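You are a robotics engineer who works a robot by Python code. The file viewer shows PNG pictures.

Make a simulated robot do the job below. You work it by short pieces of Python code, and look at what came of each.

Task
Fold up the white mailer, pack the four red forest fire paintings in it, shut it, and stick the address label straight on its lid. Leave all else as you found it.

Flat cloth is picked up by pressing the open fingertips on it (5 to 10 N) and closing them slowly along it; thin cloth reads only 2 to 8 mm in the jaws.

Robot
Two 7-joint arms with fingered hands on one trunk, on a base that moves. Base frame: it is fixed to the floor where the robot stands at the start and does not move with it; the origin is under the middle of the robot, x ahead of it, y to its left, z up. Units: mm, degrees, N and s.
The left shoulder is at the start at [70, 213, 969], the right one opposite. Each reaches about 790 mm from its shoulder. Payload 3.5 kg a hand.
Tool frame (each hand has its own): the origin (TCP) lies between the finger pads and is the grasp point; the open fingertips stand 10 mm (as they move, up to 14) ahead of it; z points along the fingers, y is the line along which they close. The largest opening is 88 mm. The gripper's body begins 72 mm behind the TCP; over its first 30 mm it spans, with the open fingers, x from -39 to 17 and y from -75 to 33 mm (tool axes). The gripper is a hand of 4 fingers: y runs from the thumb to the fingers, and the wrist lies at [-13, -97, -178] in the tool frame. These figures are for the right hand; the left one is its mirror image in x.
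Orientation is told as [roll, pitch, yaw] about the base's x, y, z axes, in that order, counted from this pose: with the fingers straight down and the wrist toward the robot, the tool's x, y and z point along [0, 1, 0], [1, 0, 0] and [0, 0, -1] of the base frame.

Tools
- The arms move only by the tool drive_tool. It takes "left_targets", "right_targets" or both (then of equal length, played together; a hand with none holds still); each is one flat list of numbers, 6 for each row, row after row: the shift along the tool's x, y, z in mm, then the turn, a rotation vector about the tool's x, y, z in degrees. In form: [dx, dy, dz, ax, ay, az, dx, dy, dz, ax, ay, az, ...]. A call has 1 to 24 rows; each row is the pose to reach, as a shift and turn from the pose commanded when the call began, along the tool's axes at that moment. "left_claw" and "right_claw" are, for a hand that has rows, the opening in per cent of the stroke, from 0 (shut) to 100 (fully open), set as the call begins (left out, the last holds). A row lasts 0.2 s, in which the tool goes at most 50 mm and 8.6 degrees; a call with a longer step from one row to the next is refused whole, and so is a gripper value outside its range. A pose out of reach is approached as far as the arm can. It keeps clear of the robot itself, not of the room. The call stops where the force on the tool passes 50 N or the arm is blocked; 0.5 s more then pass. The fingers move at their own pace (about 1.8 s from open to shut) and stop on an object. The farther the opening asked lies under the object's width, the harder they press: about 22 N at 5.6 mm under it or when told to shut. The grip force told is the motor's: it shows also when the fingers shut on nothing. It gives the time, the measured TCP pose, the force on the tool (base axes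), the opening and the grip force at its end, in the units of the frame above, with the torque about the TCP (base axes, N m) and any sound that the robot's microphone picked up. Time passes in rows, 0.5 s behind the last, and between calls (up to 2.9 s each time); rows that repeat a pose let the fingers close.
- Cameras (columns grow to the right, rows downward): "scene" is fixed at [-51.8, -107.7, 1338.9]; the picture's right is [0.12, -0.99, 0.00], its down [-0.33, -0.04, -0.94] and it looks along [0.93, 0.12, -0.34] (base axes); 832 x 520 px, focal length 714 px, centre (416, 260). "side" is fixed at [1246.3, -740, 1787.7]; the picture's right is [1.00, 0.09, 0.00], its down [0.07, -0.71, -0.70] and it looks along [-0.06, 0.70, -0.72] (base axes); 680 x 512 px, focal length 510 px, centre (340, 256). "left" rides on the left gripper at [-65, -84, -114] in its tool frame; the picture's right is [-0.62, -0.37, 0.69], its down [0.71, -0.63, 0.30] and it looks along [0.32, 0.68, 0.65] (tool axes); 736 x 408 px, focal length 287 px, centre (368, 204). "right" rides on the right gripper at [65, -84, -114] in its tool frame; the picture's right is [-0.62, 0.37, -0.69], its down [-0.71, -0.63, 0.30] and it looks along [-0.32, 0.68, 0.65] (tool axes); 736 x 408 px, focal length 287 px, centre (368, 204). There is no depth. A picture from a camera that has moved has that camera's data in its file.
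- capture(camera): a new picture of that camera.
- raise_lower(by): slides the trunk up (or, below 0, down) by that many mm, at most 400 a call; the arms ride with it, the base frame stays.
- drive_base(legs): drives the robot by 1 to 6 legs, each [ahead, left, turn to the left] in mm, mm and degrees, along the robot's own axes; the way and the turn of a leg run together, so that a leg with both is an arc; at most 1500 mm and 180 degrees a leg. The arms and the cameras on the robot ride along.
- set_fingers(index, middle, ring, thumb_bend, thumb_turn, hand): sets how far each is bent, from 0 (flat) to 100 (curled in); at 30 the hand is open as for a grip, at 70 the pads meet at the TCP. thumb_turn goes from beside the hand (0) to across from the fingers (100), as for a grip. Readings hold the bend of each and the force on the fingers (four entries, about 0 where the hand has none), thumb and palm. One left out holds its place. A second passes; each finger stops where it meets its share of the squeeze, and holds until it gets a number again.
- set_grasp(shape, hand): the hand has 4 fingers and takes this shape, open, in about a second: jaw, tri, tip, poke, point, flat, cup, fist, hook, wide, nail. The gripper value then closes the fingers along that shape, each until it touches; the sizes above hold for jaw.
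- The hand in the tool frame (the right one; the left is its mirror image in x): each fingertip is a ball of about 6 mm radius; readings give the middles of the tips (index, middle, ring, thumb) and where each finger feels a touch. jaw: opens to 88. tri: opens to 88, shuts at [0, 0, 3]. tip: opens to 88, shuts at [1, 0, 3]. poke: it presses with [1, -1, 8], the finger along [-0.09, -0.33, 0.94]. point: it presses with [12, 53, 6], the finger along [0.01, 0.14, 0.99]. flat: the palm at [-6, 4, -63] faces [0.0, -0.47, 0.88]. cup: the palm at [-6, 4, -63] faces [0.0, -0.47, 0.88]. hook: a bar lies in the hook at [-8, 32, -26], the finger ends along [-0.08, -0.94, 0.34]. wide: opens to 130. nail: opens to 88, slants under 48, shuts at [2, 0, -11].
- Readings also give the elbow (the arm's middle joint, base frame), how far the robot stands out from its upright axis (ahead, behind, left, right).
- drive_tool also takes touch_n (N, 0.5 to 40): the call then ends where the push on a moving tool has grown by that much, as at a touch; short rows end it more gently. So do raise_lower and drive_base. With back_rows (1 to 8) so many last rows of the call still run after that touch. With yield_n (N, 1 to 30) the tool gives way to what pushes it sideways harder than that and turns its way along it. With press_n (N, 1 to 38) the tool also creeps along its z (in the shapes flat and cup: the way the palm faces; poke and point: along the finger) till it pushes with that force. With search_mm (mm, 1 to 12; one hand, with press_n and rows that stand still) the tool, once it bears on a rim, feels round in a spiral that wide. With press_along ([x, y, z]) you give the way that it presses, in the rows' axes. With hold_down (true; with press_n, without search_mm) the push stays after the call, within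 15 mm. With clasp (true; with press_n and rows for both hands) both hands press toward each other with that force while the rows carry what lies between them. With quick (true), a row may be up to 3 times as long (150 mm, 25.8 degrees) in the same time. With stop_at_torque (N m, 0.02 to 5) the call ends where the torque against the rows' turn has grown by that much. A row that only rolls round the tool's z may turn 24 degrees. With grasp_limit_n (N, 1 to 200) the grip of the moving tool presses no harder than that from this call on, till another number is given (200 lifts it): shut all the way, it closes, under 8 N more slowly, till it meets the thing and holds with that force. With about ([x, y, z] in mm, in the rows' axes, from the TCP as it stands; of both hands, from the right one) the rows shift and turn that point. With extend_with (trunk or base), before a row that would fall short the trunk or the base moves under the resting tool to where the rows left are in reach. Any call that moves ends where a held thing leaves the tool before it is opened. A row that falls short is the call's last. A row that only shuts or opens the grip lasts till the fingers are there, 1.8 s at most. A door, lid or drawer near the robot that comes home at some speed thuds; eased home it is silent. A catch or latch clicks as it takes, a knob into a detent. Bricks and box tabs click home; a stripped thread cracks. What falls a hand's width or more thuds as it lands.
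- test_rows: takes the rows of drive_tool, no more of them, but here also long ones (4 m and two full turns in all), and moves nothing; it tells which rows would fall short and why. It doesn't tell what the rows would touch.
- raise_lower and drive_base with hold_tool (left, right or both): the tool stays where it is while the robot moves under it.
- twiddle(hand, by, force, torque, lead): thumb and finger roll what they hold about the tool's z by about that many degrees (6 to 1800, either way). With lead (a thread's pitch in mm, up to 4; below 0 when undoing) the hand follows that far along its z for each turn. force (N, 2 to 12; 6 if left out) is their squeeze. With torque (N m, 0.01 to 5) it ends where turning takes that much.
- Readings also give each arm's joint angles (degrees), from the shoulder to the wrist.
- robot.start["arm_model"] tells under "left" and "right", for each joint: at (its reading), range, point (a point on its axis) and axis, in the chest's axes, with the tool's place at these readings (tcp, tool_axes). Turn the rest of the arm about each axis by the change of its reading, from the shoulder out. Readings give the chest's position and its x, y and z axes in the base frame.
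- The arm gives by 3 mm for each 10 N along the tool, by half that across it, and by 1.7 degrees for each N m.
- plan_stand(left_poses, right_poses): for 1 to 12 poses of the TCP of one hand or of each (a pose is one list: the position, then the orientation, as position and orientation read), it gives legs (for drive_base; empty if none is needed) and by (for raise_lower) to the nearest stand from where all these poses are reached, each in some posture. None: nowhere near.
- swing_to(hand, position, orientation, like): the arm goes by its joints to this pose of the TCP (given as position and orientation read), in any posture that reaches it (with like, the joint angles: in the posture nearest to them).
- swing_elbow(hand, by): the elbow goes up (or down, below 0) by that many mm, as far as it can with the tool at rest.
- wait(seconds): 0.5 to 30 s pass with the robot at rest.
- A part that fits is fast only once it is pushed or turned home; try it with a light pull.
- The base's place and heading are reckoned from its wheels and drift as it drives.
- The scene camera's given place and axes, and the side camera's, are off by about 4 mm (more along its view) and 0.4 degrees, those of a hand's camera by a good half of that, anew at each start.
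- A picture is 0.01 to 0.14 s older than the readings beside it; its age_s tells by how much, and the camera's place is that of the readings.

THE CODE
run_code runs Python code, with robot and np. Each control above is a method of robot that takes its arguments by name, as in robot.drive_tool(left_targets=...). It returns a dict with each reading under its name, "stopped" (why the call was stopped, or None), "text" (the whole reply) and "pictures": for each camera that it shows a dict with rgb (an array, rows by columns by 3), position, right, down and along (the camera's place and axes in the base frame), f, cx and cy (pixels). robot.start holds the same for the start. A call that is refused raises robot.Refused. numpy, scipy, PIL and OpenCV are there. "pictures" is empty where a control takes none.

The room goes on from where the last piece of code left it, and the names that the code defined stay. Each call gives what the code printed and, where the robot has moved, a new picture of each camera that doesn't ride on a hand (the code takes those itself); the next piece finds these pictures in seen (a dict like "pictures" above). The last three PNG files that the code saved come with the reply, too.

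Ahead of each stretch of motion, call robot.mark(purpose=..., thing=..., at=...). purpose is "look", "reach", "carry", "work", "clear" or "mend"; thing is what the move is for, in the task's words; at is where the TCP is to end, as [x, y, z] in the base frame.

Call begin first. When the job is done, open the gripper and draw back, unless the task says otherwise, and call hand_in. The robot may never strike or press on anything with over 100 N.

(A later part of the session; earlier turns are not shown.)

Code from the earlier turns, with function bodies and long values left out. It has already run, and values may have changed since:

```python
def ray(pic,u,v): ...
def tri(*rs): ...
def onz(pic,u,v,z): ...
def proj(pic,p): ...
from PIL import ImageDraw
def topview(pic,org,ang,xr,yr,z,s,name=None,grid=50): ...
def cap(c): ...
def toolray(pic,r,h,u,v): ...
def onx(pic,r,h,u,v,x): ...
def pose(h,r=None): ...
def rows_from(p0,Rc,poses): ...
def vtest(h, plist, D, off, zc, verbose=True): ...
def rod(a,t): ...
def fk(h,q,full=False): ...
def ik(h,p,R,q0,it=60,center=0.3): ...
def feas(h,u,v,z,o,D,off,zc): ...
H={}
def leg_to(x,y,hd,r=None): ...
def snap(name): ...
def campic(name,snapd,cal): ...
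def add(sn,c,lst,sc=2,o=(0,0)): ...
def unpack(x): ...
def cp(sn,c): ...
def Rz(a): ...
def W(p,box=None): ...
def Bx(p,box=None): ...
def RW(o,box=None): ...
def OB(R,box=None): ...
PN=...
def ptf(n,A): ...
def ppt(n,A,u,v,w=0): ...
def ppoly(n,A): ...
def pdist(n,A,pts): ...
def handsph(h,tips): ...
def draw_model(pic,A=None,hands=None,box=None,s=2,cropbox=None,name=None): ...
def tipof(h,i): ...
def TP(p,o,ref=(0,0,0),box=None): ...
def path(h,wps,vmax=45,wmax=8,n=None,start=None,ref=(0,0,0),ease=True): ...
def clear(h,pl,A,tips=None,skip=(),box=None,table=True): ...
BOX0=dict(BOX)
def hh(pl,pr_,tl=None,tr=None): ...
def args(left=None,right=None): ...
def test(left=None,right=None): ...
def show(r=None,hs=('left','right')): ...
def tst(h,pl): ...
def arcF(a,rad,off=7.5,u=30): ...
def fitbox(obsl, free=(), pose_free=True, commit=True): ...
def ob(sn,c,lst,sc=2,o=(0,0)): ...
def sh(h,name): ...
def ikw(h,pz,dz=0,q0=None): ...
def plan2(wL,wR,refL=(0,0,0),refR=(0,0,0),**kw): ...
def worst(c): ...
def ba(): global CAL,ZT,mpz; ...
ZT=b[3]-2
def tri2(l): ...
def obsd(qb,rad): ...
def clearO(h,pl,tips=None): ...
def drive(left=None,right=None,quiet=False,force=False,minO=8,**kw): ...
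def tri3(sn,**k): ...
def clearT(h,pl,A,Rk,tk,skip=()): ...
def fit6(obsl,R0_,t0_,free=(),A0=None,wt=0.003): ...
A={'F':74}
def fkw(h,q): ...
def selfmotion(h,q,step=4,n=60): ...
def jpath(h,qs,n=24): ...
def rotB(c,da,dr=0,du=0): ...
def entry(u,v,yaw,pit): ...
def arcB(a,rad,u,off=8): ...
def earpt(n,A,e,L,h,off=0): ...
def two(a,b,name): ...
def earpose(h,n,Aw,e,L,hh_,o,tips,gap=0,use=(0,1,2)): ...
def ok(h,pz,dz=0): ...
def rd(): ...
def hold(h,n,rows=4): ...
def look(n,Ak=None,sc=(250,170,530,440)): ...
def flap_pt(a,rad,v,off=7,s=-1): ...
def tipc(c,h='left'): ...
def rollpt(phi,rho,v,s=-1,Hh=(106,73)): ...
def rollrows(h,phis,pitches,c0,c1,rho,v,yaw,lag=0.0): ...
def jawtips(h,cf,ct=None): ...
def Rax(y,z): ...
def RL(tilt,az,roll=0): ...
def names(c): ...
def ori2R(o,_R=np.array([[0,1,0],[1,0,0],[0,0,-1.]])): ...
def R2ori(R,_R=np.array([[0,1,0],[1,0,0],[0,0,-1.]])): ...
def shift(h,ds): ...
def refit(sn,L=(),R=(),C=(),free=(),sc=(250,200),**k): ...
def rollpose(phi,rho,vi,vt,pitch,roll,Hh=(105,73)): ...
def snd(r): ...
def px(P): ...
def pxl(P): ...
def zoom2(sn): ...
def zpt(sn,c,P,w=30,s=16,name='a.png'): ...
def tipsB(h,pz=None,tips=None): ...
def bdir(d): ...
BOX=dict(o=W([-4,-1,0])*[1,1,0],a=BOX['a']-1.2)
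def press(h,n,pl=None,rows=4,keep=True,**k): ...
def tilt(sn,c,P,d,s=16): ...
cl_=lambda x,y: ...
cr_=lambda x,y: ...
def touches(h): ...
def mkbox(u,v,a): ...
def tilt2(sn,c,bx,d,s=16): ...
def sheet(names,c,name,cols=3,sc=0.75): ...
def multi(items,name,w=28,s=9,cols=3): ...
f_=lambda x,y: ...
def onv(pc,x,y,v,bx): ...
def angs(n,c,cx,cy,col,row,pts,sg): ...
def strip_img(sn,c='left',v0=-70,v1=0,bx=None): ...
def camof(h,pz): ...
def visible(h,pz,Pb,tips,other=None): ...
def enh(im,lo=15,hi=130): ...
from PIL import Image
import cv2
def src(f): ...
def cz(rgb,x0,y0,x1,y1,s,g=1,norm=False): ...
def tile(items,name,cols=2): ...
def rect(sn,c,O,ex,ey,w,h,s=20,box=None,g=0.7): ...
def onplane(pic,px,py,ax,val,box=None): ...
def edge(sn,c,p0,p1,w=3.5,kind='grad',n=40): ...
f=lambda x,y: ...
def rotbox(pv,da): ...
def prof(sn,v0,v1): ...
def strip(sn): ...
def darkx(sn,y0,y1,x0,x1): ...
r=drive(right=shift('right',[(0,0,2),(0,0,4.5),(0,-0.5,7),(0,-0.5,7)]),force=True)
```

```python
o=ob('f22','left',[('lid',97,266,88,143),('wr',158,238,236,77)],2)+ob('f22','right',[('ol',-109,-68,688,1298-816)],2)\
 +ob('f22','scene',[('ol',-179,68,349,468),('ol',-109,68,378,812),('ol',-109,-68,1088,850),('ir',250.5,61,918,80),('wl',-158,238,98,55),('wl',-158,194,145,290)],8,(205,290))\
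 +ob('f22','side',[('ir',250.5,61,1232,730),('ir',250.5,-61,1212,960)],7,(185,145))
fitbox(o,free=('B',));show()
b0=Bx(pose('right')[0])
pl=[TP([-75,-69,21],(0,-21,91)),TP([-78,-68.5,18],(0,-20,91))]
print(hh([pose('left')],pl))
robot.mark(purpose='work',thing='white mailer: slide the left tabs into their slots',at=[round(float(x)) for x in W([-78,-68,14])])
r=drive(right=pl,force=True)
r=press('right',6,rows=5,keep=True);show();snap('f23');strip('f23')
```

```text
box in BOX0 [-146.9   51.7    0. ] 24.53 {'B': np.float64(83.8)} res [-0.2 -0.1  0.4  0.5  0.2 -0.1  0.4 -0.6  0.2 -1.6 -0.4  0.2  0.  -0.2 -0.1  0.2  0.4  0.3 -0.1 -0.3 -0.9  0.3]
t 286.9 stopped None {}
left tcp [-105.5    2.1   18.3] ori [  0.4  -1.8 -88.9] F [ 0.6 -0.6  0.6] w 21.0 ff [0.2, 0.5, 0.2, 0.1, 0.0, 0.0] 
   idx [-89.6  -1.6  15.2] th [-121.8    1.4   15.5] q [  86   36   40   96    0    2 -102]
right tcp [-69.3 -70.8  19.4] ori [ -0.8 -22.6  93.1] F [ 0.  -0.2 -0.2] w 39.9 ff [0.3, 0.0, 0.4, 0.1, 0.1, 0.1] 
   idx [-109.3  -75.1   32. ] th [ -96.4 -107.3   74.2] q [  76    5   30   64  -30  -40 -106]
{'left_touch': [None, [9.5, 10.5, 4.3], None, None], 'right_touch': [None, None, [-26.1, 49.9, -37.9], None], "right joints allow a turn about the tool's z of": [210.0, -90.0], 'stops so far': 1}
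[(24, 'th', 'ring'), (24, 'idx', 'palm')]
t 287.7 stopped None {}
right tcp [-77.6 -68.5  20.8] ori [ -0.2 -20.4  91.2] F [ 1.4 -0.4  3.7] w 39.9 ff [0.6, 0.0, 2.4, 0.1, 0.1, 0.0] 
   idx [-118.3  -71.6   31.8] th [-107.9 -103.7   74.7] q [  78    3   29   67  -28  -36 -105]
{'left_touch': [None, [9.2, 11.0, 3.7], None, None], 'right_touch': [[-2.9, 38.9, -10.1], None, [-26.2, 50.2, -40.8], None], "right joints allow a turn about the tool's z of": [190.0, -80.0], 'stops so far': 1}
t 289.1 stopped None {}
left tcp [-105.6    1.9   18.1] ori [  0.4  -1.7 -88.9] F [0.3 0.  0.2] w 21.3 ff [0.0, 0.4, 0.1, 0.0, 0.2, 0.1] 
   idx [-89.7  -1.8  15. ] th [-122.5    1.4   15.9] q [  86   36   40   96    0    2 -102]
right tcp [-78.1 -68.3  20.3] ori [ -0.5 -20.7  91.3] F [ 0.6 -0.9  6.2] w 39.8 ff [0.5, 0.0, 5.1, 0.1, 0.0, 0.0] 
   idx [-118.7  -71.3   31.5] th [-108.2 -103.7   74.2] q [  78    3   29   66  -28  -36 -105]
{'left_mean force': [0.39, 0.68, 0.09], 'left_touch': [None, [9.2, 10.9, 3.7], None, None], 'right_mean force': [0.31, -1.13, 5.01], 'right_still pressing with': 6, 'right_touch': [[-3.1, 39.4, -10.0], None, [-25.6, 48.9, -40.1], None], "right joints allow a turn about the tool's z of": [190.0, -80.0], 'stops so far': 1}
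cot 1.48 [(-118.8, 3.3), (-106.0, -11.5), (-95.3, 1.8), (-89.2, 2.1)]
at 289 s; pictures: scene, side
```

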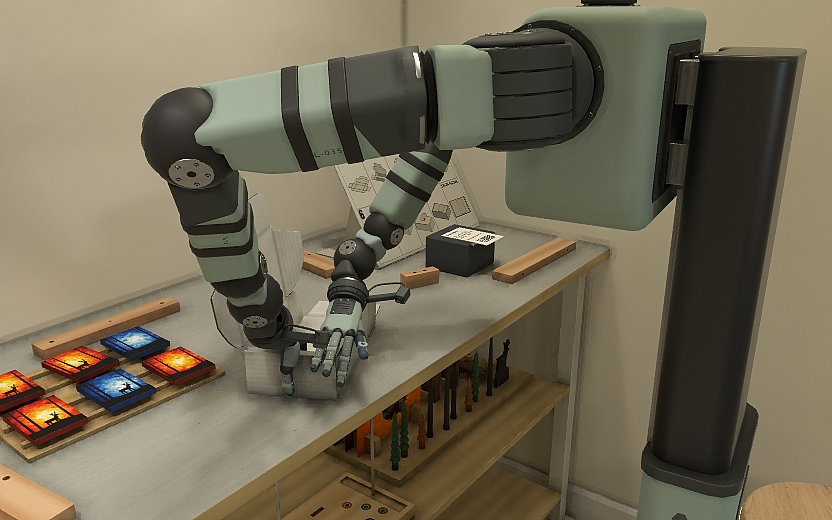

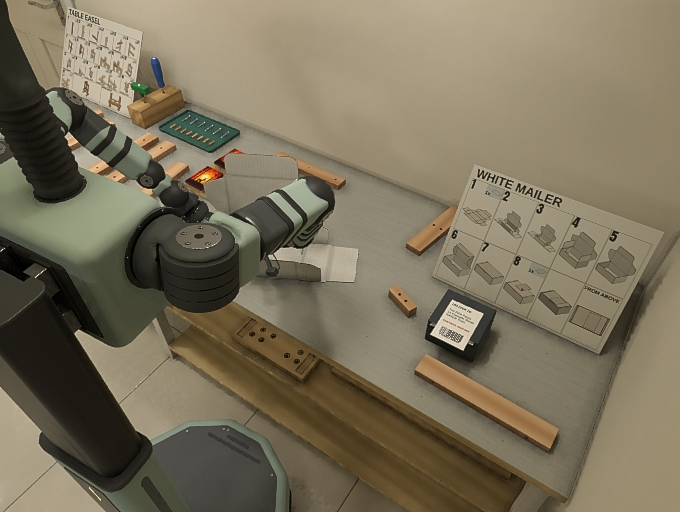

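```python
pl=shift('left',[(-1.5,0,0),(-3,0,0),(-4.5,0,0),(-5.5,0,0)])
r=drive(left=pl+[pl[-1]]*6,left_claw=0,grasp_limit_n=7.5,force=True);print(snd(r));show(hs=('right',));print(r['left_fingertips']);snap('f24');strip('f24')
```

```text
t 292.3 stopped None {}
left tcp [-112.1    2.7   18. ] ori [  0.4  -1.6 -88.8] F [-1.1  1.6 -2.2] w 8.2 ff [3.5, 1.1, 0.0, 0.0, 4.9, 0.1] 
   idx [-104.2   -2.1   15.7] th [-122.     2.8   15.5] q [  86   37   40   97   -1    2 -103]
{'left_mean force': [-1.04, 0.16, -0.15], 'left_touch': [[-5.2, 3.9, 3.1], [10.0, 3.5, 2.4], None, [-0.1, -4.5, 1.9]], 'right_mean force': [-0.01, -0.46, 5.53], 'right_still pressing with': 6, 'right_touch': [[-2.6, 39.7, -10.0], None, [-25.1, 49.3, -40.9], None], "left joints allow a turn about the tool's z of": [140.0, -90.0], 'stops so far': 1}
SOUND: []
None
t 292.3 stopped None {}
right tcp [-79.9 -67.5  17.3] ori [ -0.4 -20.6  91.3] F [-0.1 -1.2  3.8] w 39.6 ff [0.8, 0.0, 3.5, 0.0, 0.0, 0.1] 
   idx [-119.7  -70.1   28.9] th [-110.  -102.8   71.2] q [  78    3   29   66  -28  -36 -105]
{'left_mean force': [-1.04, 0.16, -0.15], 'left_touch': [[-5.2, 3.9, 3.1], [10.0, 3.5, 2.4], None, [-0.1, -4.5, 1.9]], 'right_mean force': [-0.01, -0.46, 5.53], 'right_still pressing with': 6, 'right_touch': [[-2.6, 39.7, -10.0], None, [-25.1, 49.3, -40.9], None], "left joints allow a turn about the tool's z of": [140.0, -90.0], 'stops so far': 1}
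[[-4.9, 7.7, 2.4], [8.9, 8.6, 3.0], [22.7, 11.5, 0.1], [0.3, -10.0, 2.2]]
cot 1.57 [(-118.5, 3.2), (-117.4, 1.1), (-106.0, -5.5), (-104.7, 2.3), (-103.3, 1.9), (-101.3, 1.3), (-99.8, 1.7), (-97.7, 1.0), (-96.3, 1.7), (-86.0, 0.8)]
at 292 s; pictures: scene, side
```

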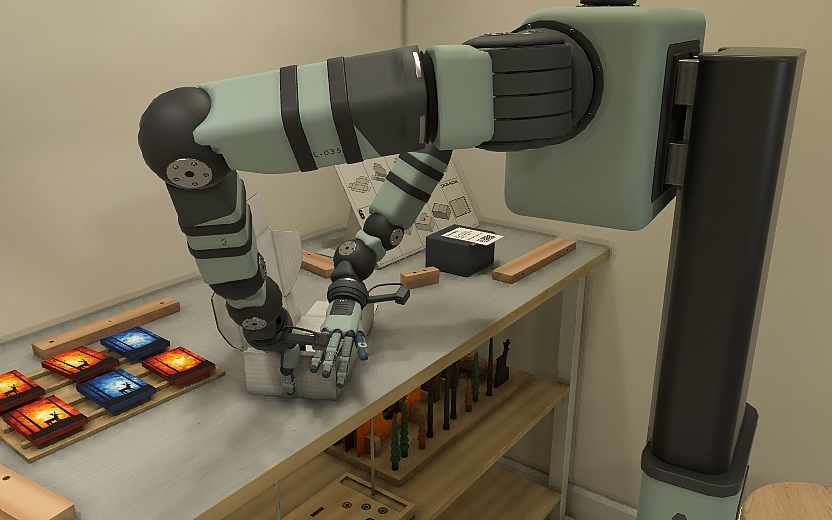

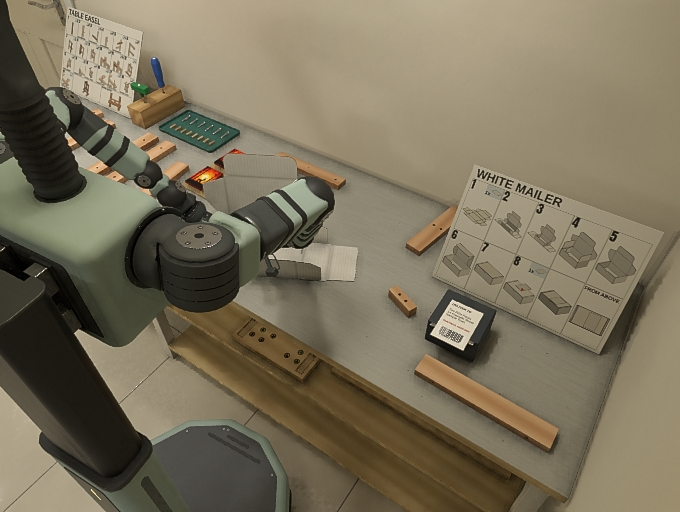

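```python
r=press('right',34,rows=7,keep=True);show();print(snd(r));print(r['left_fingertips']);snap('f25');strip('f25')
tile([cz(H[n]['left']['rgb'],280,80,440,250,5,0.7,True) for n in ('f24','f25')],'a.png',2)
```

```text
t 293.9 stopped None {}
left tcp [-112.2    2.2   18.2] ori [  0.6  -1.6 -88.9] F [ 0.2  2.6 -4. ] w 7.6 ff [3.4, 1.5, 0.1, 0.0, 5.4, 0.0] 
   idx [-104.    -3.6   15. ] th [-122.2    2.4   15.7] q [  86   36   40   96   -1    2 -103]
right tcp [-82.  -65.4  10.3] ori [ -2.4 -22.6  92.2] F [ 2.  -4.3 34.5] w 39.3 ff [2.6, 8.2, 21.3, 0.0, 0.9, 0.0] 
   idx [-123.8  -69.9   23.3] th [-110.1 -102.5   64.1] q [  74    3   30   61  -30  -38 -106]
{'left_mean force': [-0.09, 2.53, -3.11], 'left_touch': [[-5.5, 3.2, 3.4], [9.7, 4.7, 2.9], None, [-0.2, -5.0, 1.6]], 'right_mean force': [0.33, -2.77, 23.66], 'right_still pressing with': 34, 'right_touch': [[-0.7, 37.6, -12.1], [-8.3, 50.0, -46.9], [-25.8, 51.2, -44.1], [1.5, -20.1, -73.3]], "right joints allow a turn about the tool's z of": [150.0, -70.0], 'stops so far': 1}
SOUND: []
None
[[-6.0, 8.0, 3.3], [10.1, 8.2, 2.5], [22.7, 11.5, 0.1], [0.3, -10.0, 2.2]]
cot 1.57 [(-118.2, 3.9), (-106.8, -7.3), (-105.2, 2.0), (-103.2, 1.8), (-101.6, 1.2), (-99.8, 1.8), (-96.1, 1.6)]
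at 294 s; pictures: scene, side, a.png
```

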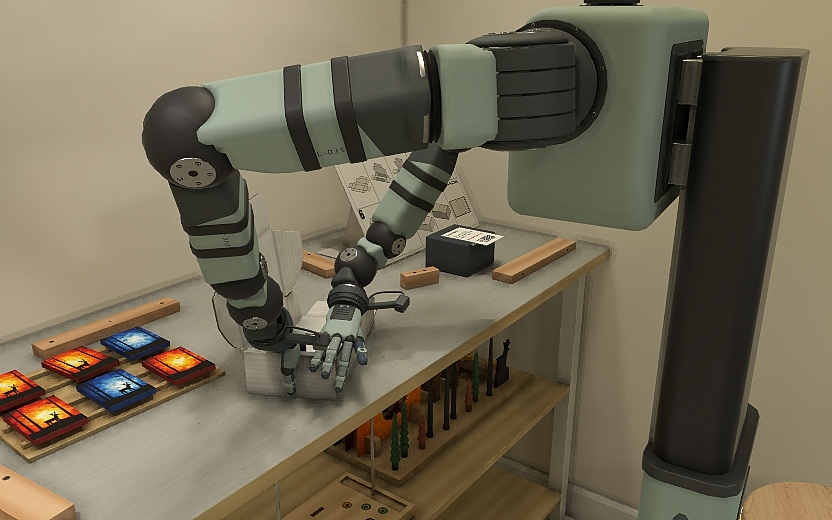

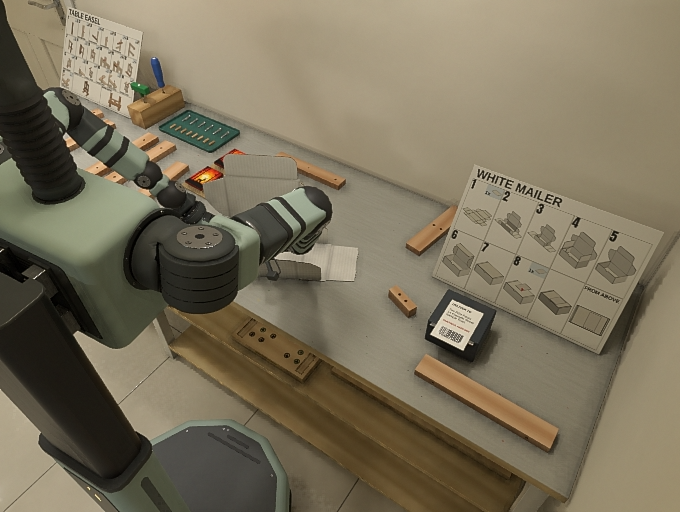

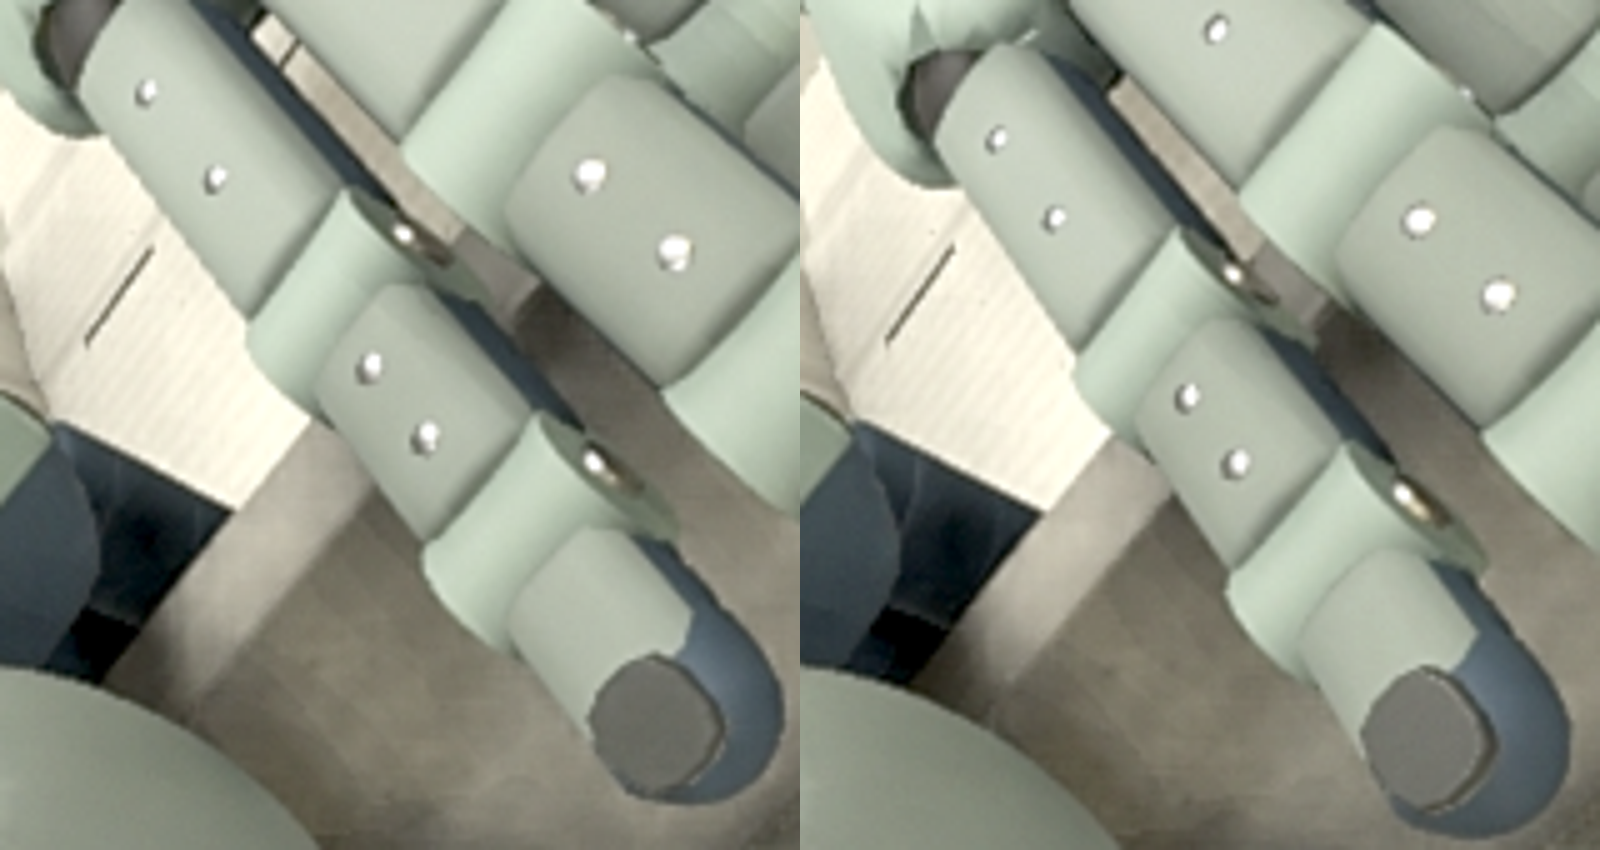

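```python
def rect2(sn,c,pa,pb,u0,u1,v0,v1,s=8):
    cam=cp(sn,c);a=np.array(onz(cam,pa[0],pa[1],ZT+2));b=np.array(onz(cam,pb[0],pb[1],ZT+2))
    ev=(b-a)/np.linalg.norm(b-a);eu=np.array([ev[1],-ev[0],0]);o=(a+b)/2;print(sn,'slot spacing %.1f'%np.linalg.norm(b-a))
    us=np.arange(u0,u1,1/s);vs=np.arange(v0,v1,1/s)
    uv=proj(cam,o+us[None,:,None]*eu+vs[:,None,None]*ev).astype(np.float32)
    out=cv2.remap(np.ascontiguousarray(cam['rgb']),uv[...,0]-.5,uv[...,1]-.5,cv2.INTER_CUBIC).astype(float)
    return out
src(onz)
Image.fromarray(H['d5']['left']['rgb']).resize((1472,816),Image.LANCZOS).save('a.png')
Image.fromarray(H['mid']['right']['rgb']).resize((1472,816),Image.LANCZOS).save('b.png')
Image.fromarray(H['d2']['left']['rgb']).resize((1472,816),Image.LANCZOS).save('c.png')
```

```text
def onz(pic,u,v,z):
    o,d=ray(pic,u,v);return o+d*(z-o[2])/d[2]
at 294 s; pictures: a.png, b.png, c.png
```

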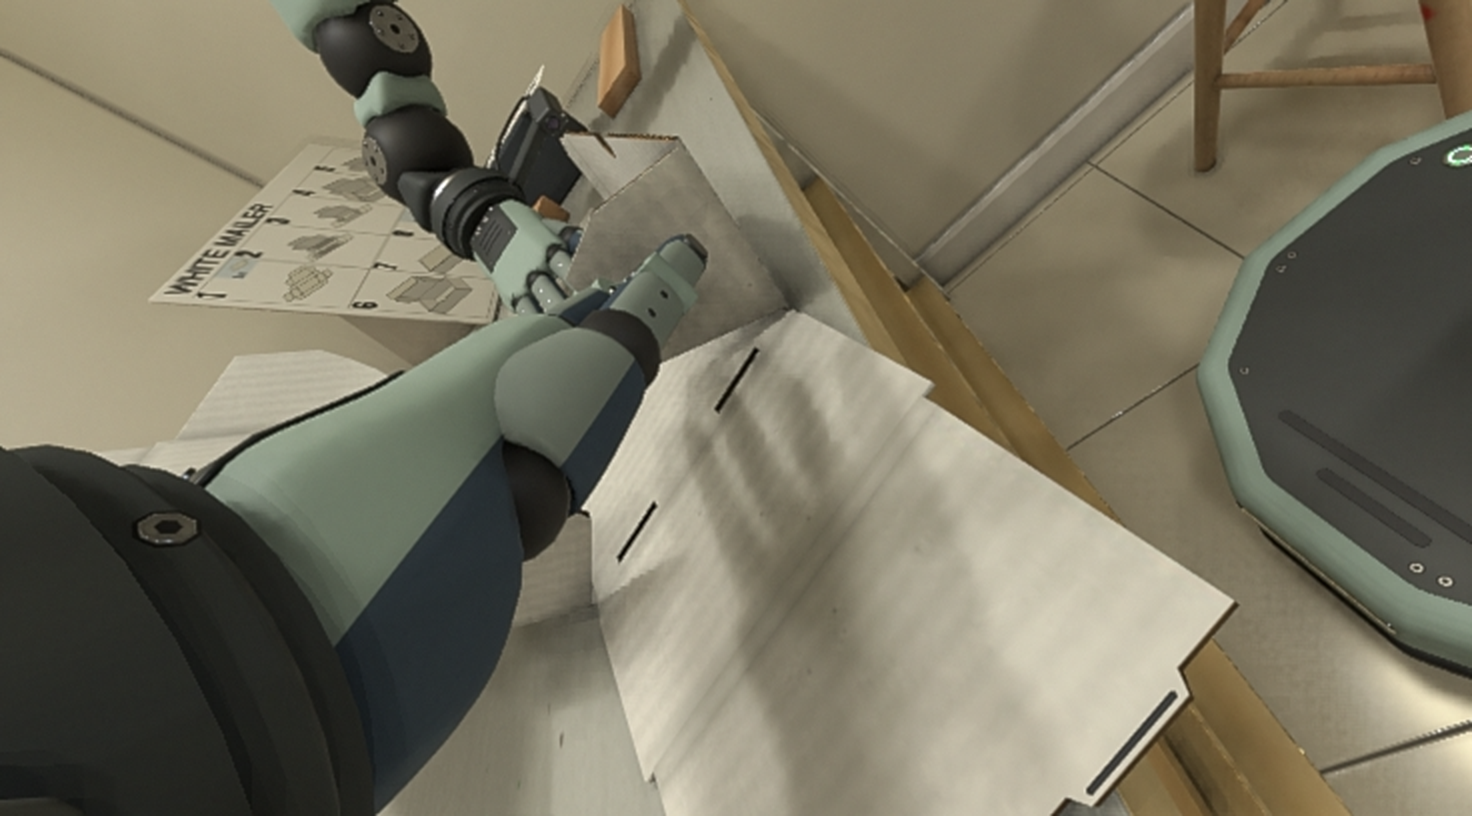

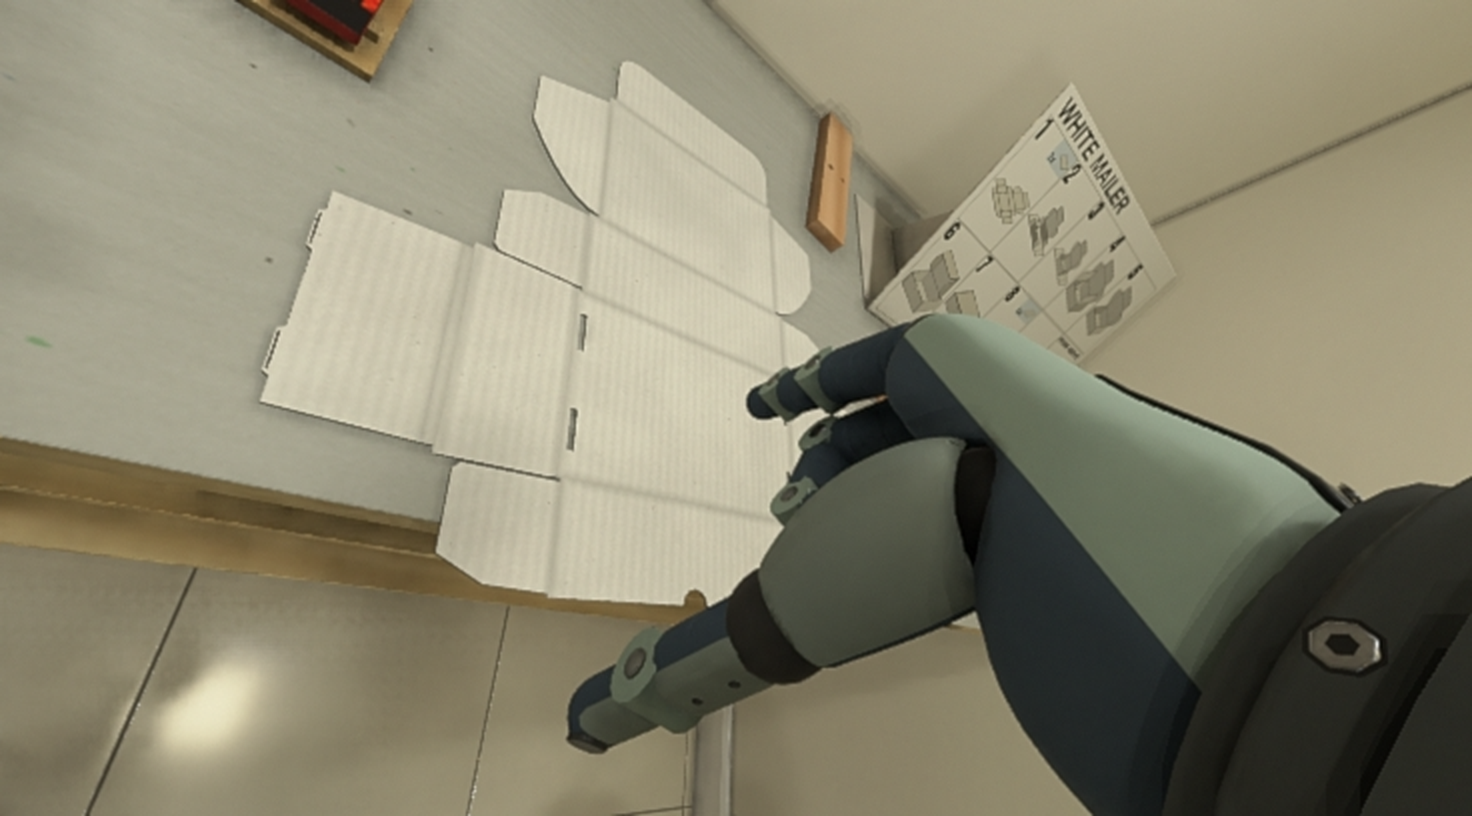

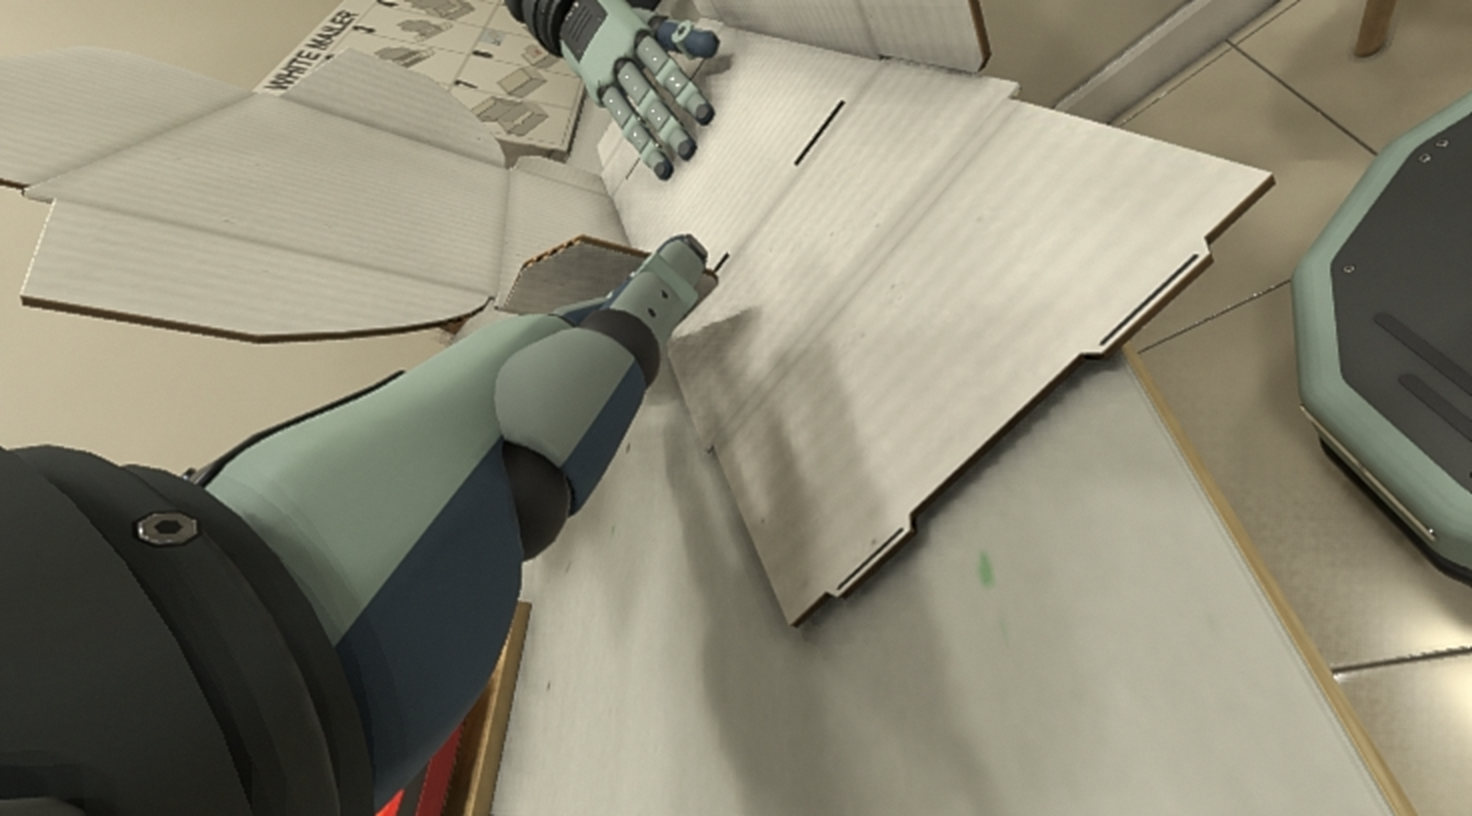

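```python
def grid(out,u0,v0,s,step=10):
    lo,hi=np.percentile(out,3),np.percentile(out,99.5);im=Image.fromarray((np.clip((out-lo)/(hi-lo),0,1)**1.5*255).astype(np.uint8));d=ImageDraw.Draw(im,'RGBA')
    for u in range(int(np.ceil(u0/step))*step,int(u0+im.width/s),step):d.line([((u-u0)*s,0),((u-u0)*s,14)],fill=(255,0,0,255));d.text(((u-u0)*s+2,12),str(u),fill=(255,0,0))
    return im
o1=rect2('d5','left',(737.5/2,380/2),(637/2,532/2),-160,10,-75,5,10)
o2=rect2('mid','right',(571.5/2,429/2),(583/2,332/2),-160,10,-75,5,10)
tile([grid(o1,-160,-75,10),grid(o2,-160,-75,10)],'a.png',1)
im=Image.new('RGB',(1700,700),'white');d=ImageDraw.Draw(im)
for k,o in enumerate([o1[300:520],o1[650:],o2[300:520],o2[650:]]):
    p=o.mean((0,2));d.line([(i,170*(k+1)-(x-np.percentile(p,8))*2.2) for i,x in enumerate(p)],fill=['black','red','blue','green'][k])
for u in range(-160,10,10):d.line([((u+160)*10,0),((u+160)*10,700)],fill=(220,220,255));d.text(((u+160)*10,688),str(u),fill='blue')
im.save('b.png')
```

```text
d5 slot spacing 71.2
mid slot spacing 70.9
at 294 s; pictures: a.png, b.png
```

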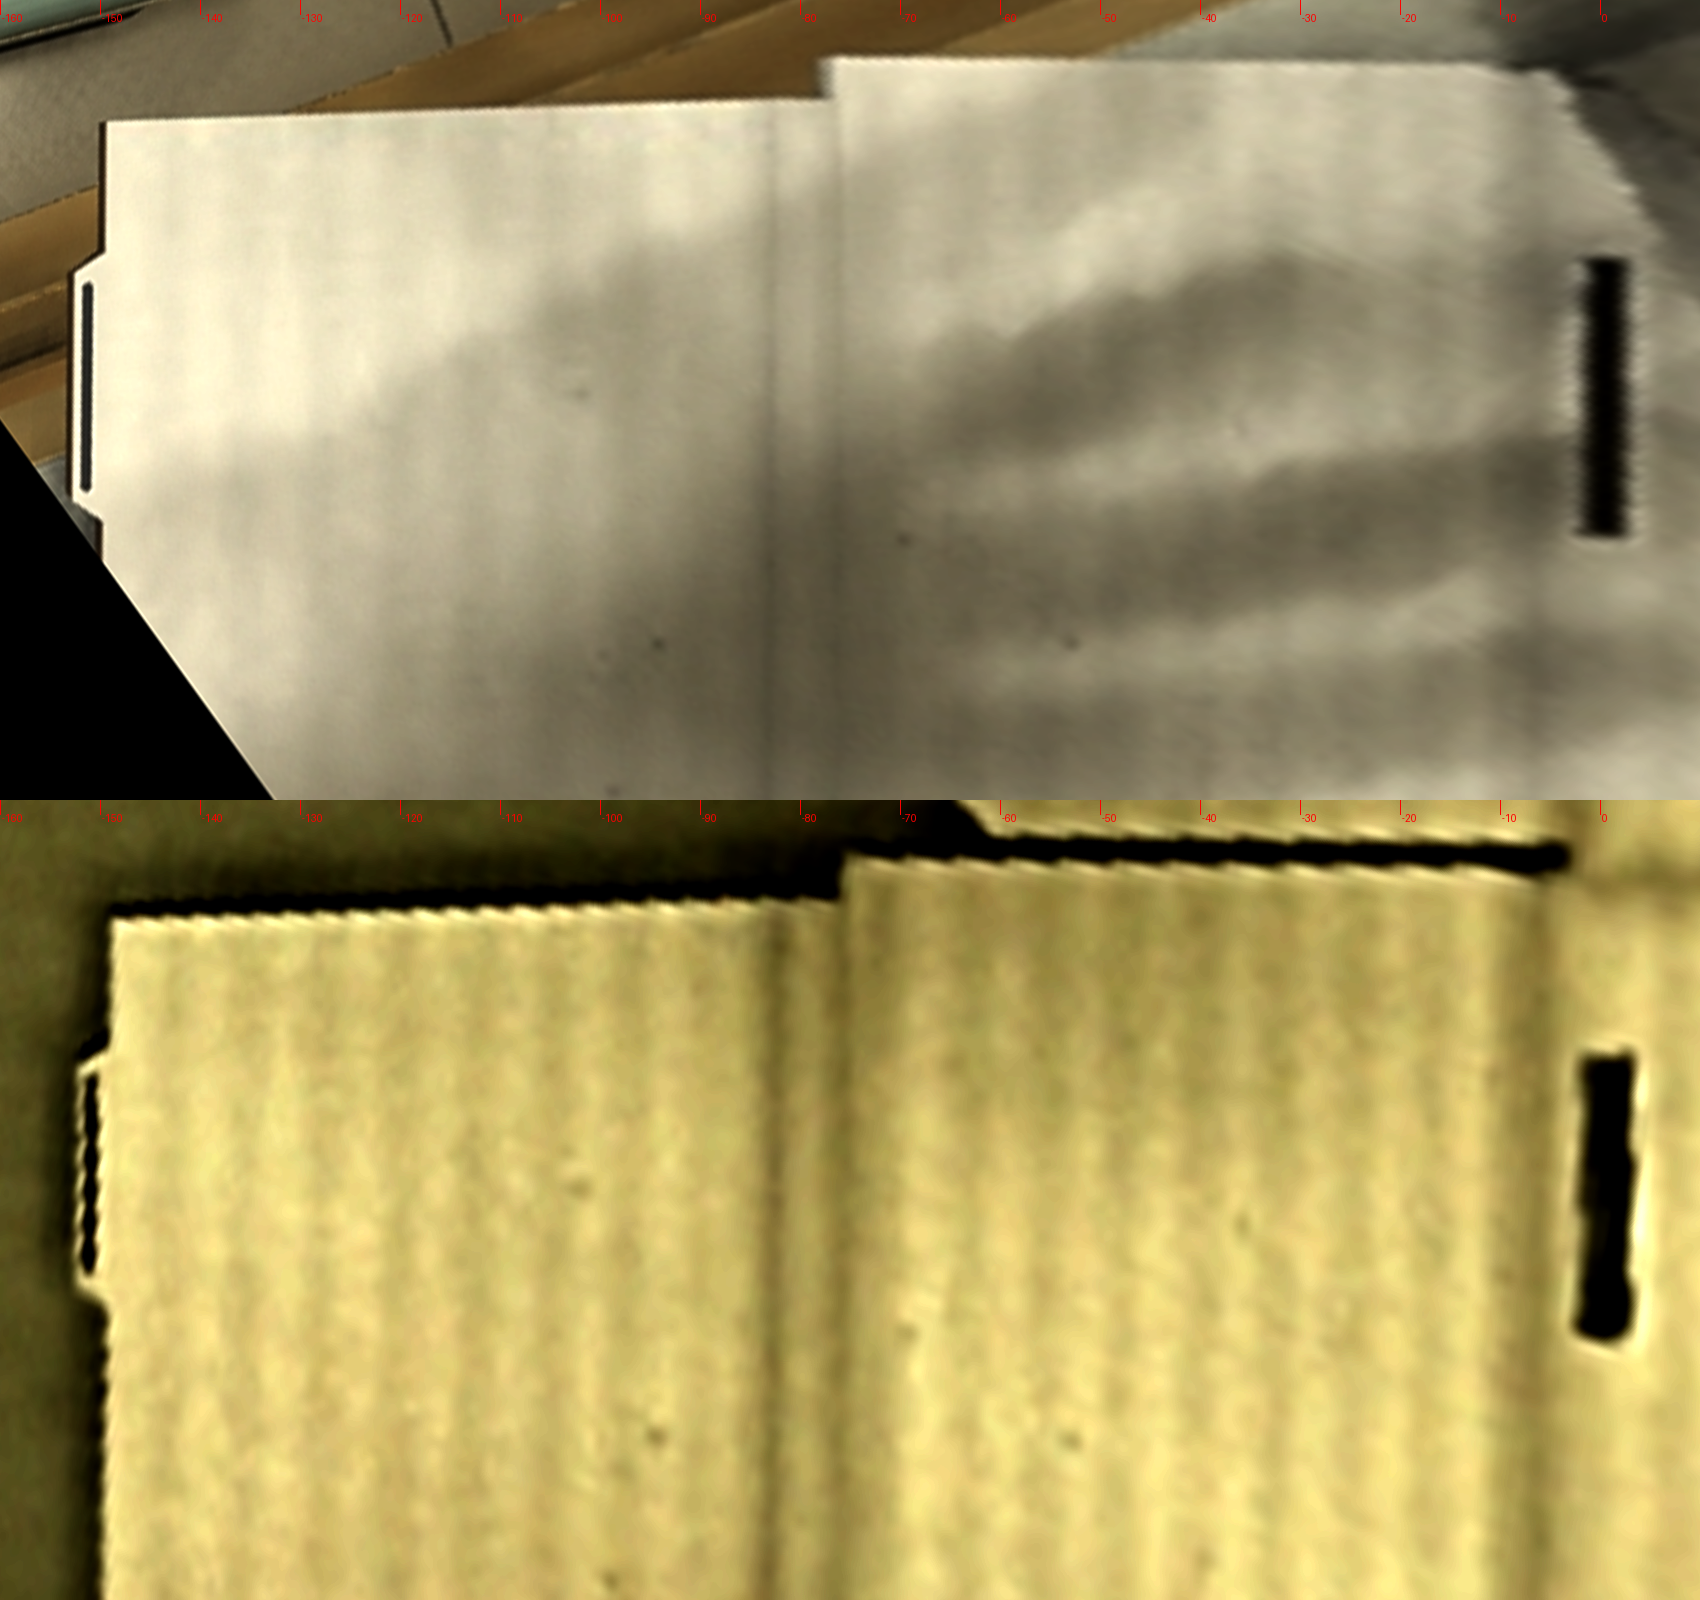

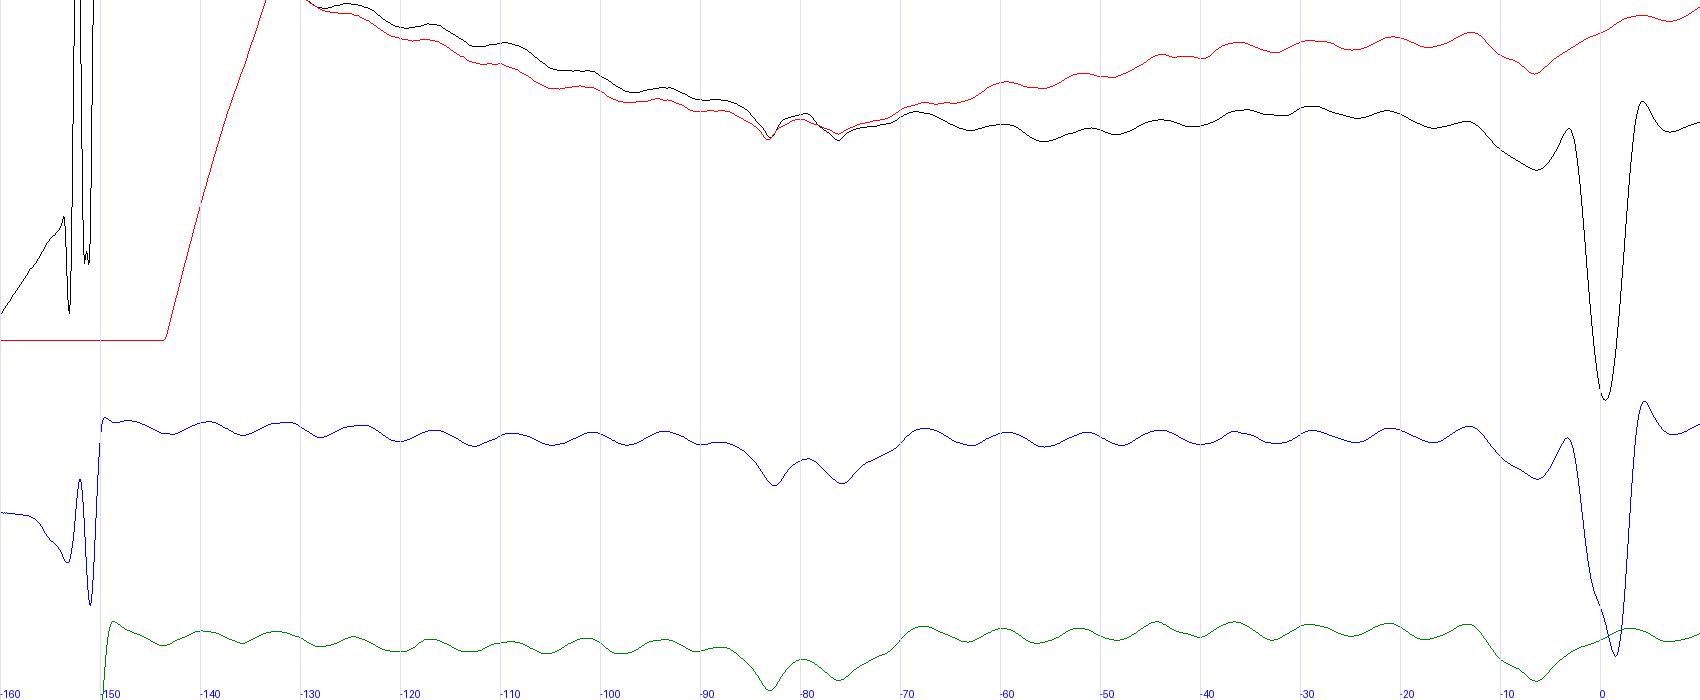

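```python
BOX['o']=W([-6.9,0,0])
PN['tl']=('ol',(-178.7,0),(0,1),[(-178.7,-64),(-185.6,-64),(-185.6,64),(-178.7,64)]);PN['tr']=('or',(178.7,0),(0,-1),[(178.7,-64),(185.6,-64),(185.6,64),(178.7,64)])
PN['il']=('tl',(-185.6,0),(0,1),[(-185.6,-64),(-252.3,-61),(-252.3,61),(-185.6,64)]);PN['ir']=('tr',(185.6,0),(0,-1),[(185.6,-64),(252.3,-61),(252.3,61),(185.6,64)])
A.update(tl=88,il=92)
j35=[[-5,21.3,3],[9.3,21.3,2.6],[23,21.4,0.5],[0.5,-21.8,2.7]];mr=[9.3,21.3,2.6]
oT=(-3,-18,-89)
pl=path('left',[TP([-105,2,50],(0,-3,-89)),TP([-108,3,82],(-1,-9,-89)),TP([-101.5,14,87],oT,ref=mr),TP([-102,14,82],oT,ref=mr)],vmax=30)
print(len(pl),clear('left',pl,A,j35),hh(pl,[pose('right')],j35));print(tipsB('left',pl[-1],j35).round(1))
robot.mark(purpose='reach',thing='white mailer: inner edge of the left wall',at=[round(float(x)) for x in pl[-1][0]])
r=drive(left=pl,left_claw=35,grasp_limit_n=200);print(tipsB('left').round(1));snap('f26');strip('f26')
Image.fromarray(H['f26']['left']['rgb']).resize((1472,816),Image.LANCZOS).save('a.png')
```

```text
33 [(24, 'thT', 'table'), (53, 'thT', 'table'), (81, 'thT', 'table'), (109, 'thT', 'table'), (137, 'thT', 'table'), (166, 'thT', 'table'), (194, 'thT', 'table'), (222, 'thT', 'table'), (250, 'thT', 'table'), (279, 'thT', 'table'), (288, 'ring0', 'base'), (262, 'ring0', 'ol'), (235, 'ring0', 'base'), (209, 'ring0', 'base'), (184, 'ring0', 'base'), (160, 'ring0', 'ol'), (136, 'ring0', 'ol'), (114, 'ring0', 'ol'), (94, 'ring0', 'base'), (76, 'ring0', 'ol'), (58, 'ring0', 'ol'), (40, 'ring0', 'base'), (21, 'ring0', 'base'), (11, 'ring0', 'base'), (-5, 'palm', 'ol'), (-14, 'palm', 'eBl'), (-14, 'palm', 'eBl'), (-13, 'palm', 'tl'), (10, 'palm', 'il'), (11, 'ringT', 'il'), (12, 'midT', 'il'), (9, 'midT', 'il'), (4, 'midT', 'tl')] [(23, 'idx', 'palm'),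 (23, 'idx', 'palm'), (26, 'idxT', 'palm'), (37, 'idxT', 'palm'), (58, 'idxT', 'palm'), (82, 'idxT', 'palm'), (106, 'idxT', 'ring0'), (126, 'idxT', 'ring0'), (149, 'idxT', 'ring0'), (172, 'idxT', 'ring0'), (197, 'idxT', 'ring0'), (221, 'idxT', 'ring0'), (245, 'idxT', 'ring0'), (270, 'idxT', 'ring0'), (294, 'idxT', 'ring0'), (318, 'idxT', 'ring0'), (343, 'idxT', 'ring0'), (369, 'idxT', 'ring0'), (394, 'idxT', 'ring0'), (420, 'idxT', 'ring0'), (446, 'idxT', 'ring0'), (473, 'idxT', 'ring0'), (499, 'idxT', 'ring0'), (526, 'idxT', 'ring0'), (553, 'idxT', 'ring0'), (580, 'idxT', 'ring0'), (607, 'idxT', 'ring0'), (634, 'idxT', 'ring0'), (661, 'idxT', 'ring0'), (688, 'idxT', 'ring0'), (721, 'idxT', 'ring0'), (729, 'idxT', 'ring0'), (725, 'thT', 'ring0')]
[[-101.9   -0.3   82.3]
 [-102.    14.    82. ]
 [-102.6   27.8   83.3]
 [-142.9    4.5   69. ]]
Traceback (most recent call last):
  File "code227", line 10, in <module>
    r=drive(left=pl,left_claw=35,grasp_limit_n=200);print(tipsB('left').round(1));snap('f26');strip('f26')
  File "code33", line 18, in drive
    t=robot.test_rows(**args(left,right))['text']
      ~~~~~~~~~~~~~~~^^^^^^^^^^^^^^^^^^^^
Refused: targets must be a list of 6 to 144 entries
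at 294 s; pictures: none, as the robot has not moved
```

```python
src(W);print(BOX,BOX0)
BOX['o'][2]=BOX0['o'][2]
show()
pl=path('left',[TP([-105,2,50],(0,-3,-89)),TP([-108,3,82],(-1,-9,-89)),TP([-101.5,14,87],oT,ref=mr),TP([-102,14,82],oT,ref=mr)],vmax=30)
print(len(pl),clear('left',pl,A,j35),hh(pl,[pose('right')],j35));print(tipsB('left',pl[-1],j35).round(1))
```

```text
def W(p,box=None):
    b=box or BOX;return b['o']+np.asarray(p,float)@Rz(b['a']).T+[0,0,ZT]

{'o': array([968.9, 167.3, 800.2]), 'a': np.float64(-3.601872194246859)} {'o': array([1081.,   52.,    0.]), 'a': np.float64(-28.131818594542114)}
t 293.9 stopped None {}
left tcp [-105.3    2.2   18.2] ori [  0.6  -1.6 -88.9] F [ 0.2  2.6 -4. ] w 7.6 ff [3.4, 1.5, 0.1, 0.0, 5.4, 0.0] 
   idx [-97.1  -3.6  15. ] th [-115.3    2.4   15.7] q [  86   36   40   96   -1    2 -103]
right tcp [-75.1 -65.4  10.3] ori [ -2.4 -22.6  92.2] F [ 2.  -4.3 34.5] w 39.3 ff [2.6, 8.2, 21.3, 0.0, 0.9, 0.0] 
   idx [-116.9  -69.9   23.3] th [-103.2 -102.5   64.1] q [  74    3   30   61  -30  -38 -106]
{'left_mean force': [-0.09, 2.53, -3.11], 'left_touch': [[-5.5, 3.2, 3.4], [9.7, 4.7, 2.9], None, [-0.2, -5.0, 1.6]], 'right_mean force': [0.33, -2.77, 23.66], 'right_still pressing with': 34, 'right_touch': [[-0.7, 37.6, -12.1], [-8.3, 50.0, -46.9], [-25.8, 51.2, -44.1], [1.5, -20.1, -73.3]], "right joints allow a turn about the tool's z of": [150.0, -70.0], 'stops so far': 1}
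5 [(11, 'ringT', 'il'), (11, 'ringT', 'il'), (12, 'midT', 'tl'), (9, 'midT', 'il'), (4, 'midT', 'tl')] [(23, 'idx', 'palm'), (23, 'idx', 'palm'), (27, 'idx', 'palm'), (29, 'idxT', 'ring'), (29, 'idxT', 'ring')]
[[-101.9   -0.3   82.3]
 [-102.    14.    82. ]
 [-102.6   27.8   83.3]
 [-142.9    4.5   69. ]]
at 294 s; pictures: none, as the robot has not moved
```

```python
robot.mark(purpose='reach',thing='white mailer: inner edge of the left wall',at=[round(float(x)) for x in pl[-1][0]])
r=drive(left=pl,left_claw=35,grasp_limit_n=200);print(tipsB('left').round(1));snap('f26');strip('f26')
draw_model(cp('f26','left'),A,s=4,cropbox=(250,100,550,350),name='a.png')
```

```text
t 296.1 stopped None {}
left tcp [-124.6    3.5   79.7] ori [ -3.1 -18.1 -88.8] F [-0.2 -0.7  0.7] w 27.4 ff [0.1, 0.0, 0.0, 0.0, 0.0, 0.1] 
   idx [-103.4   -2.2   83. ] th [-144.4    4.3   69.9] q [  88   50   38  101  -13  -12 -108]
{'right_still pressing with': 34, 'right_touch': [[-2.2, 37.3, -13.1], [-9.7, 50.7, -46.1], [-26.1, 51.3, -44.7], [0.5, -20.4, -72.7]], "left joints allow a turn about the tool's z of": [140.0, -80.0], 'stops so far': 1}
[[-103.4   -2.2   83. ]
 [-104.    13.5   83.6]
 [-103.9   26.6   86. ]
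 [-144.4    4.3   69.9]]
cot 1.43 [(-112.0, 3.6), (-102.7, -0.6), (-101.3, 3.7), (-99.7, -0.8), (-91.3, -0.6)]
at 296 s; pictures: scene, side, a.png
```

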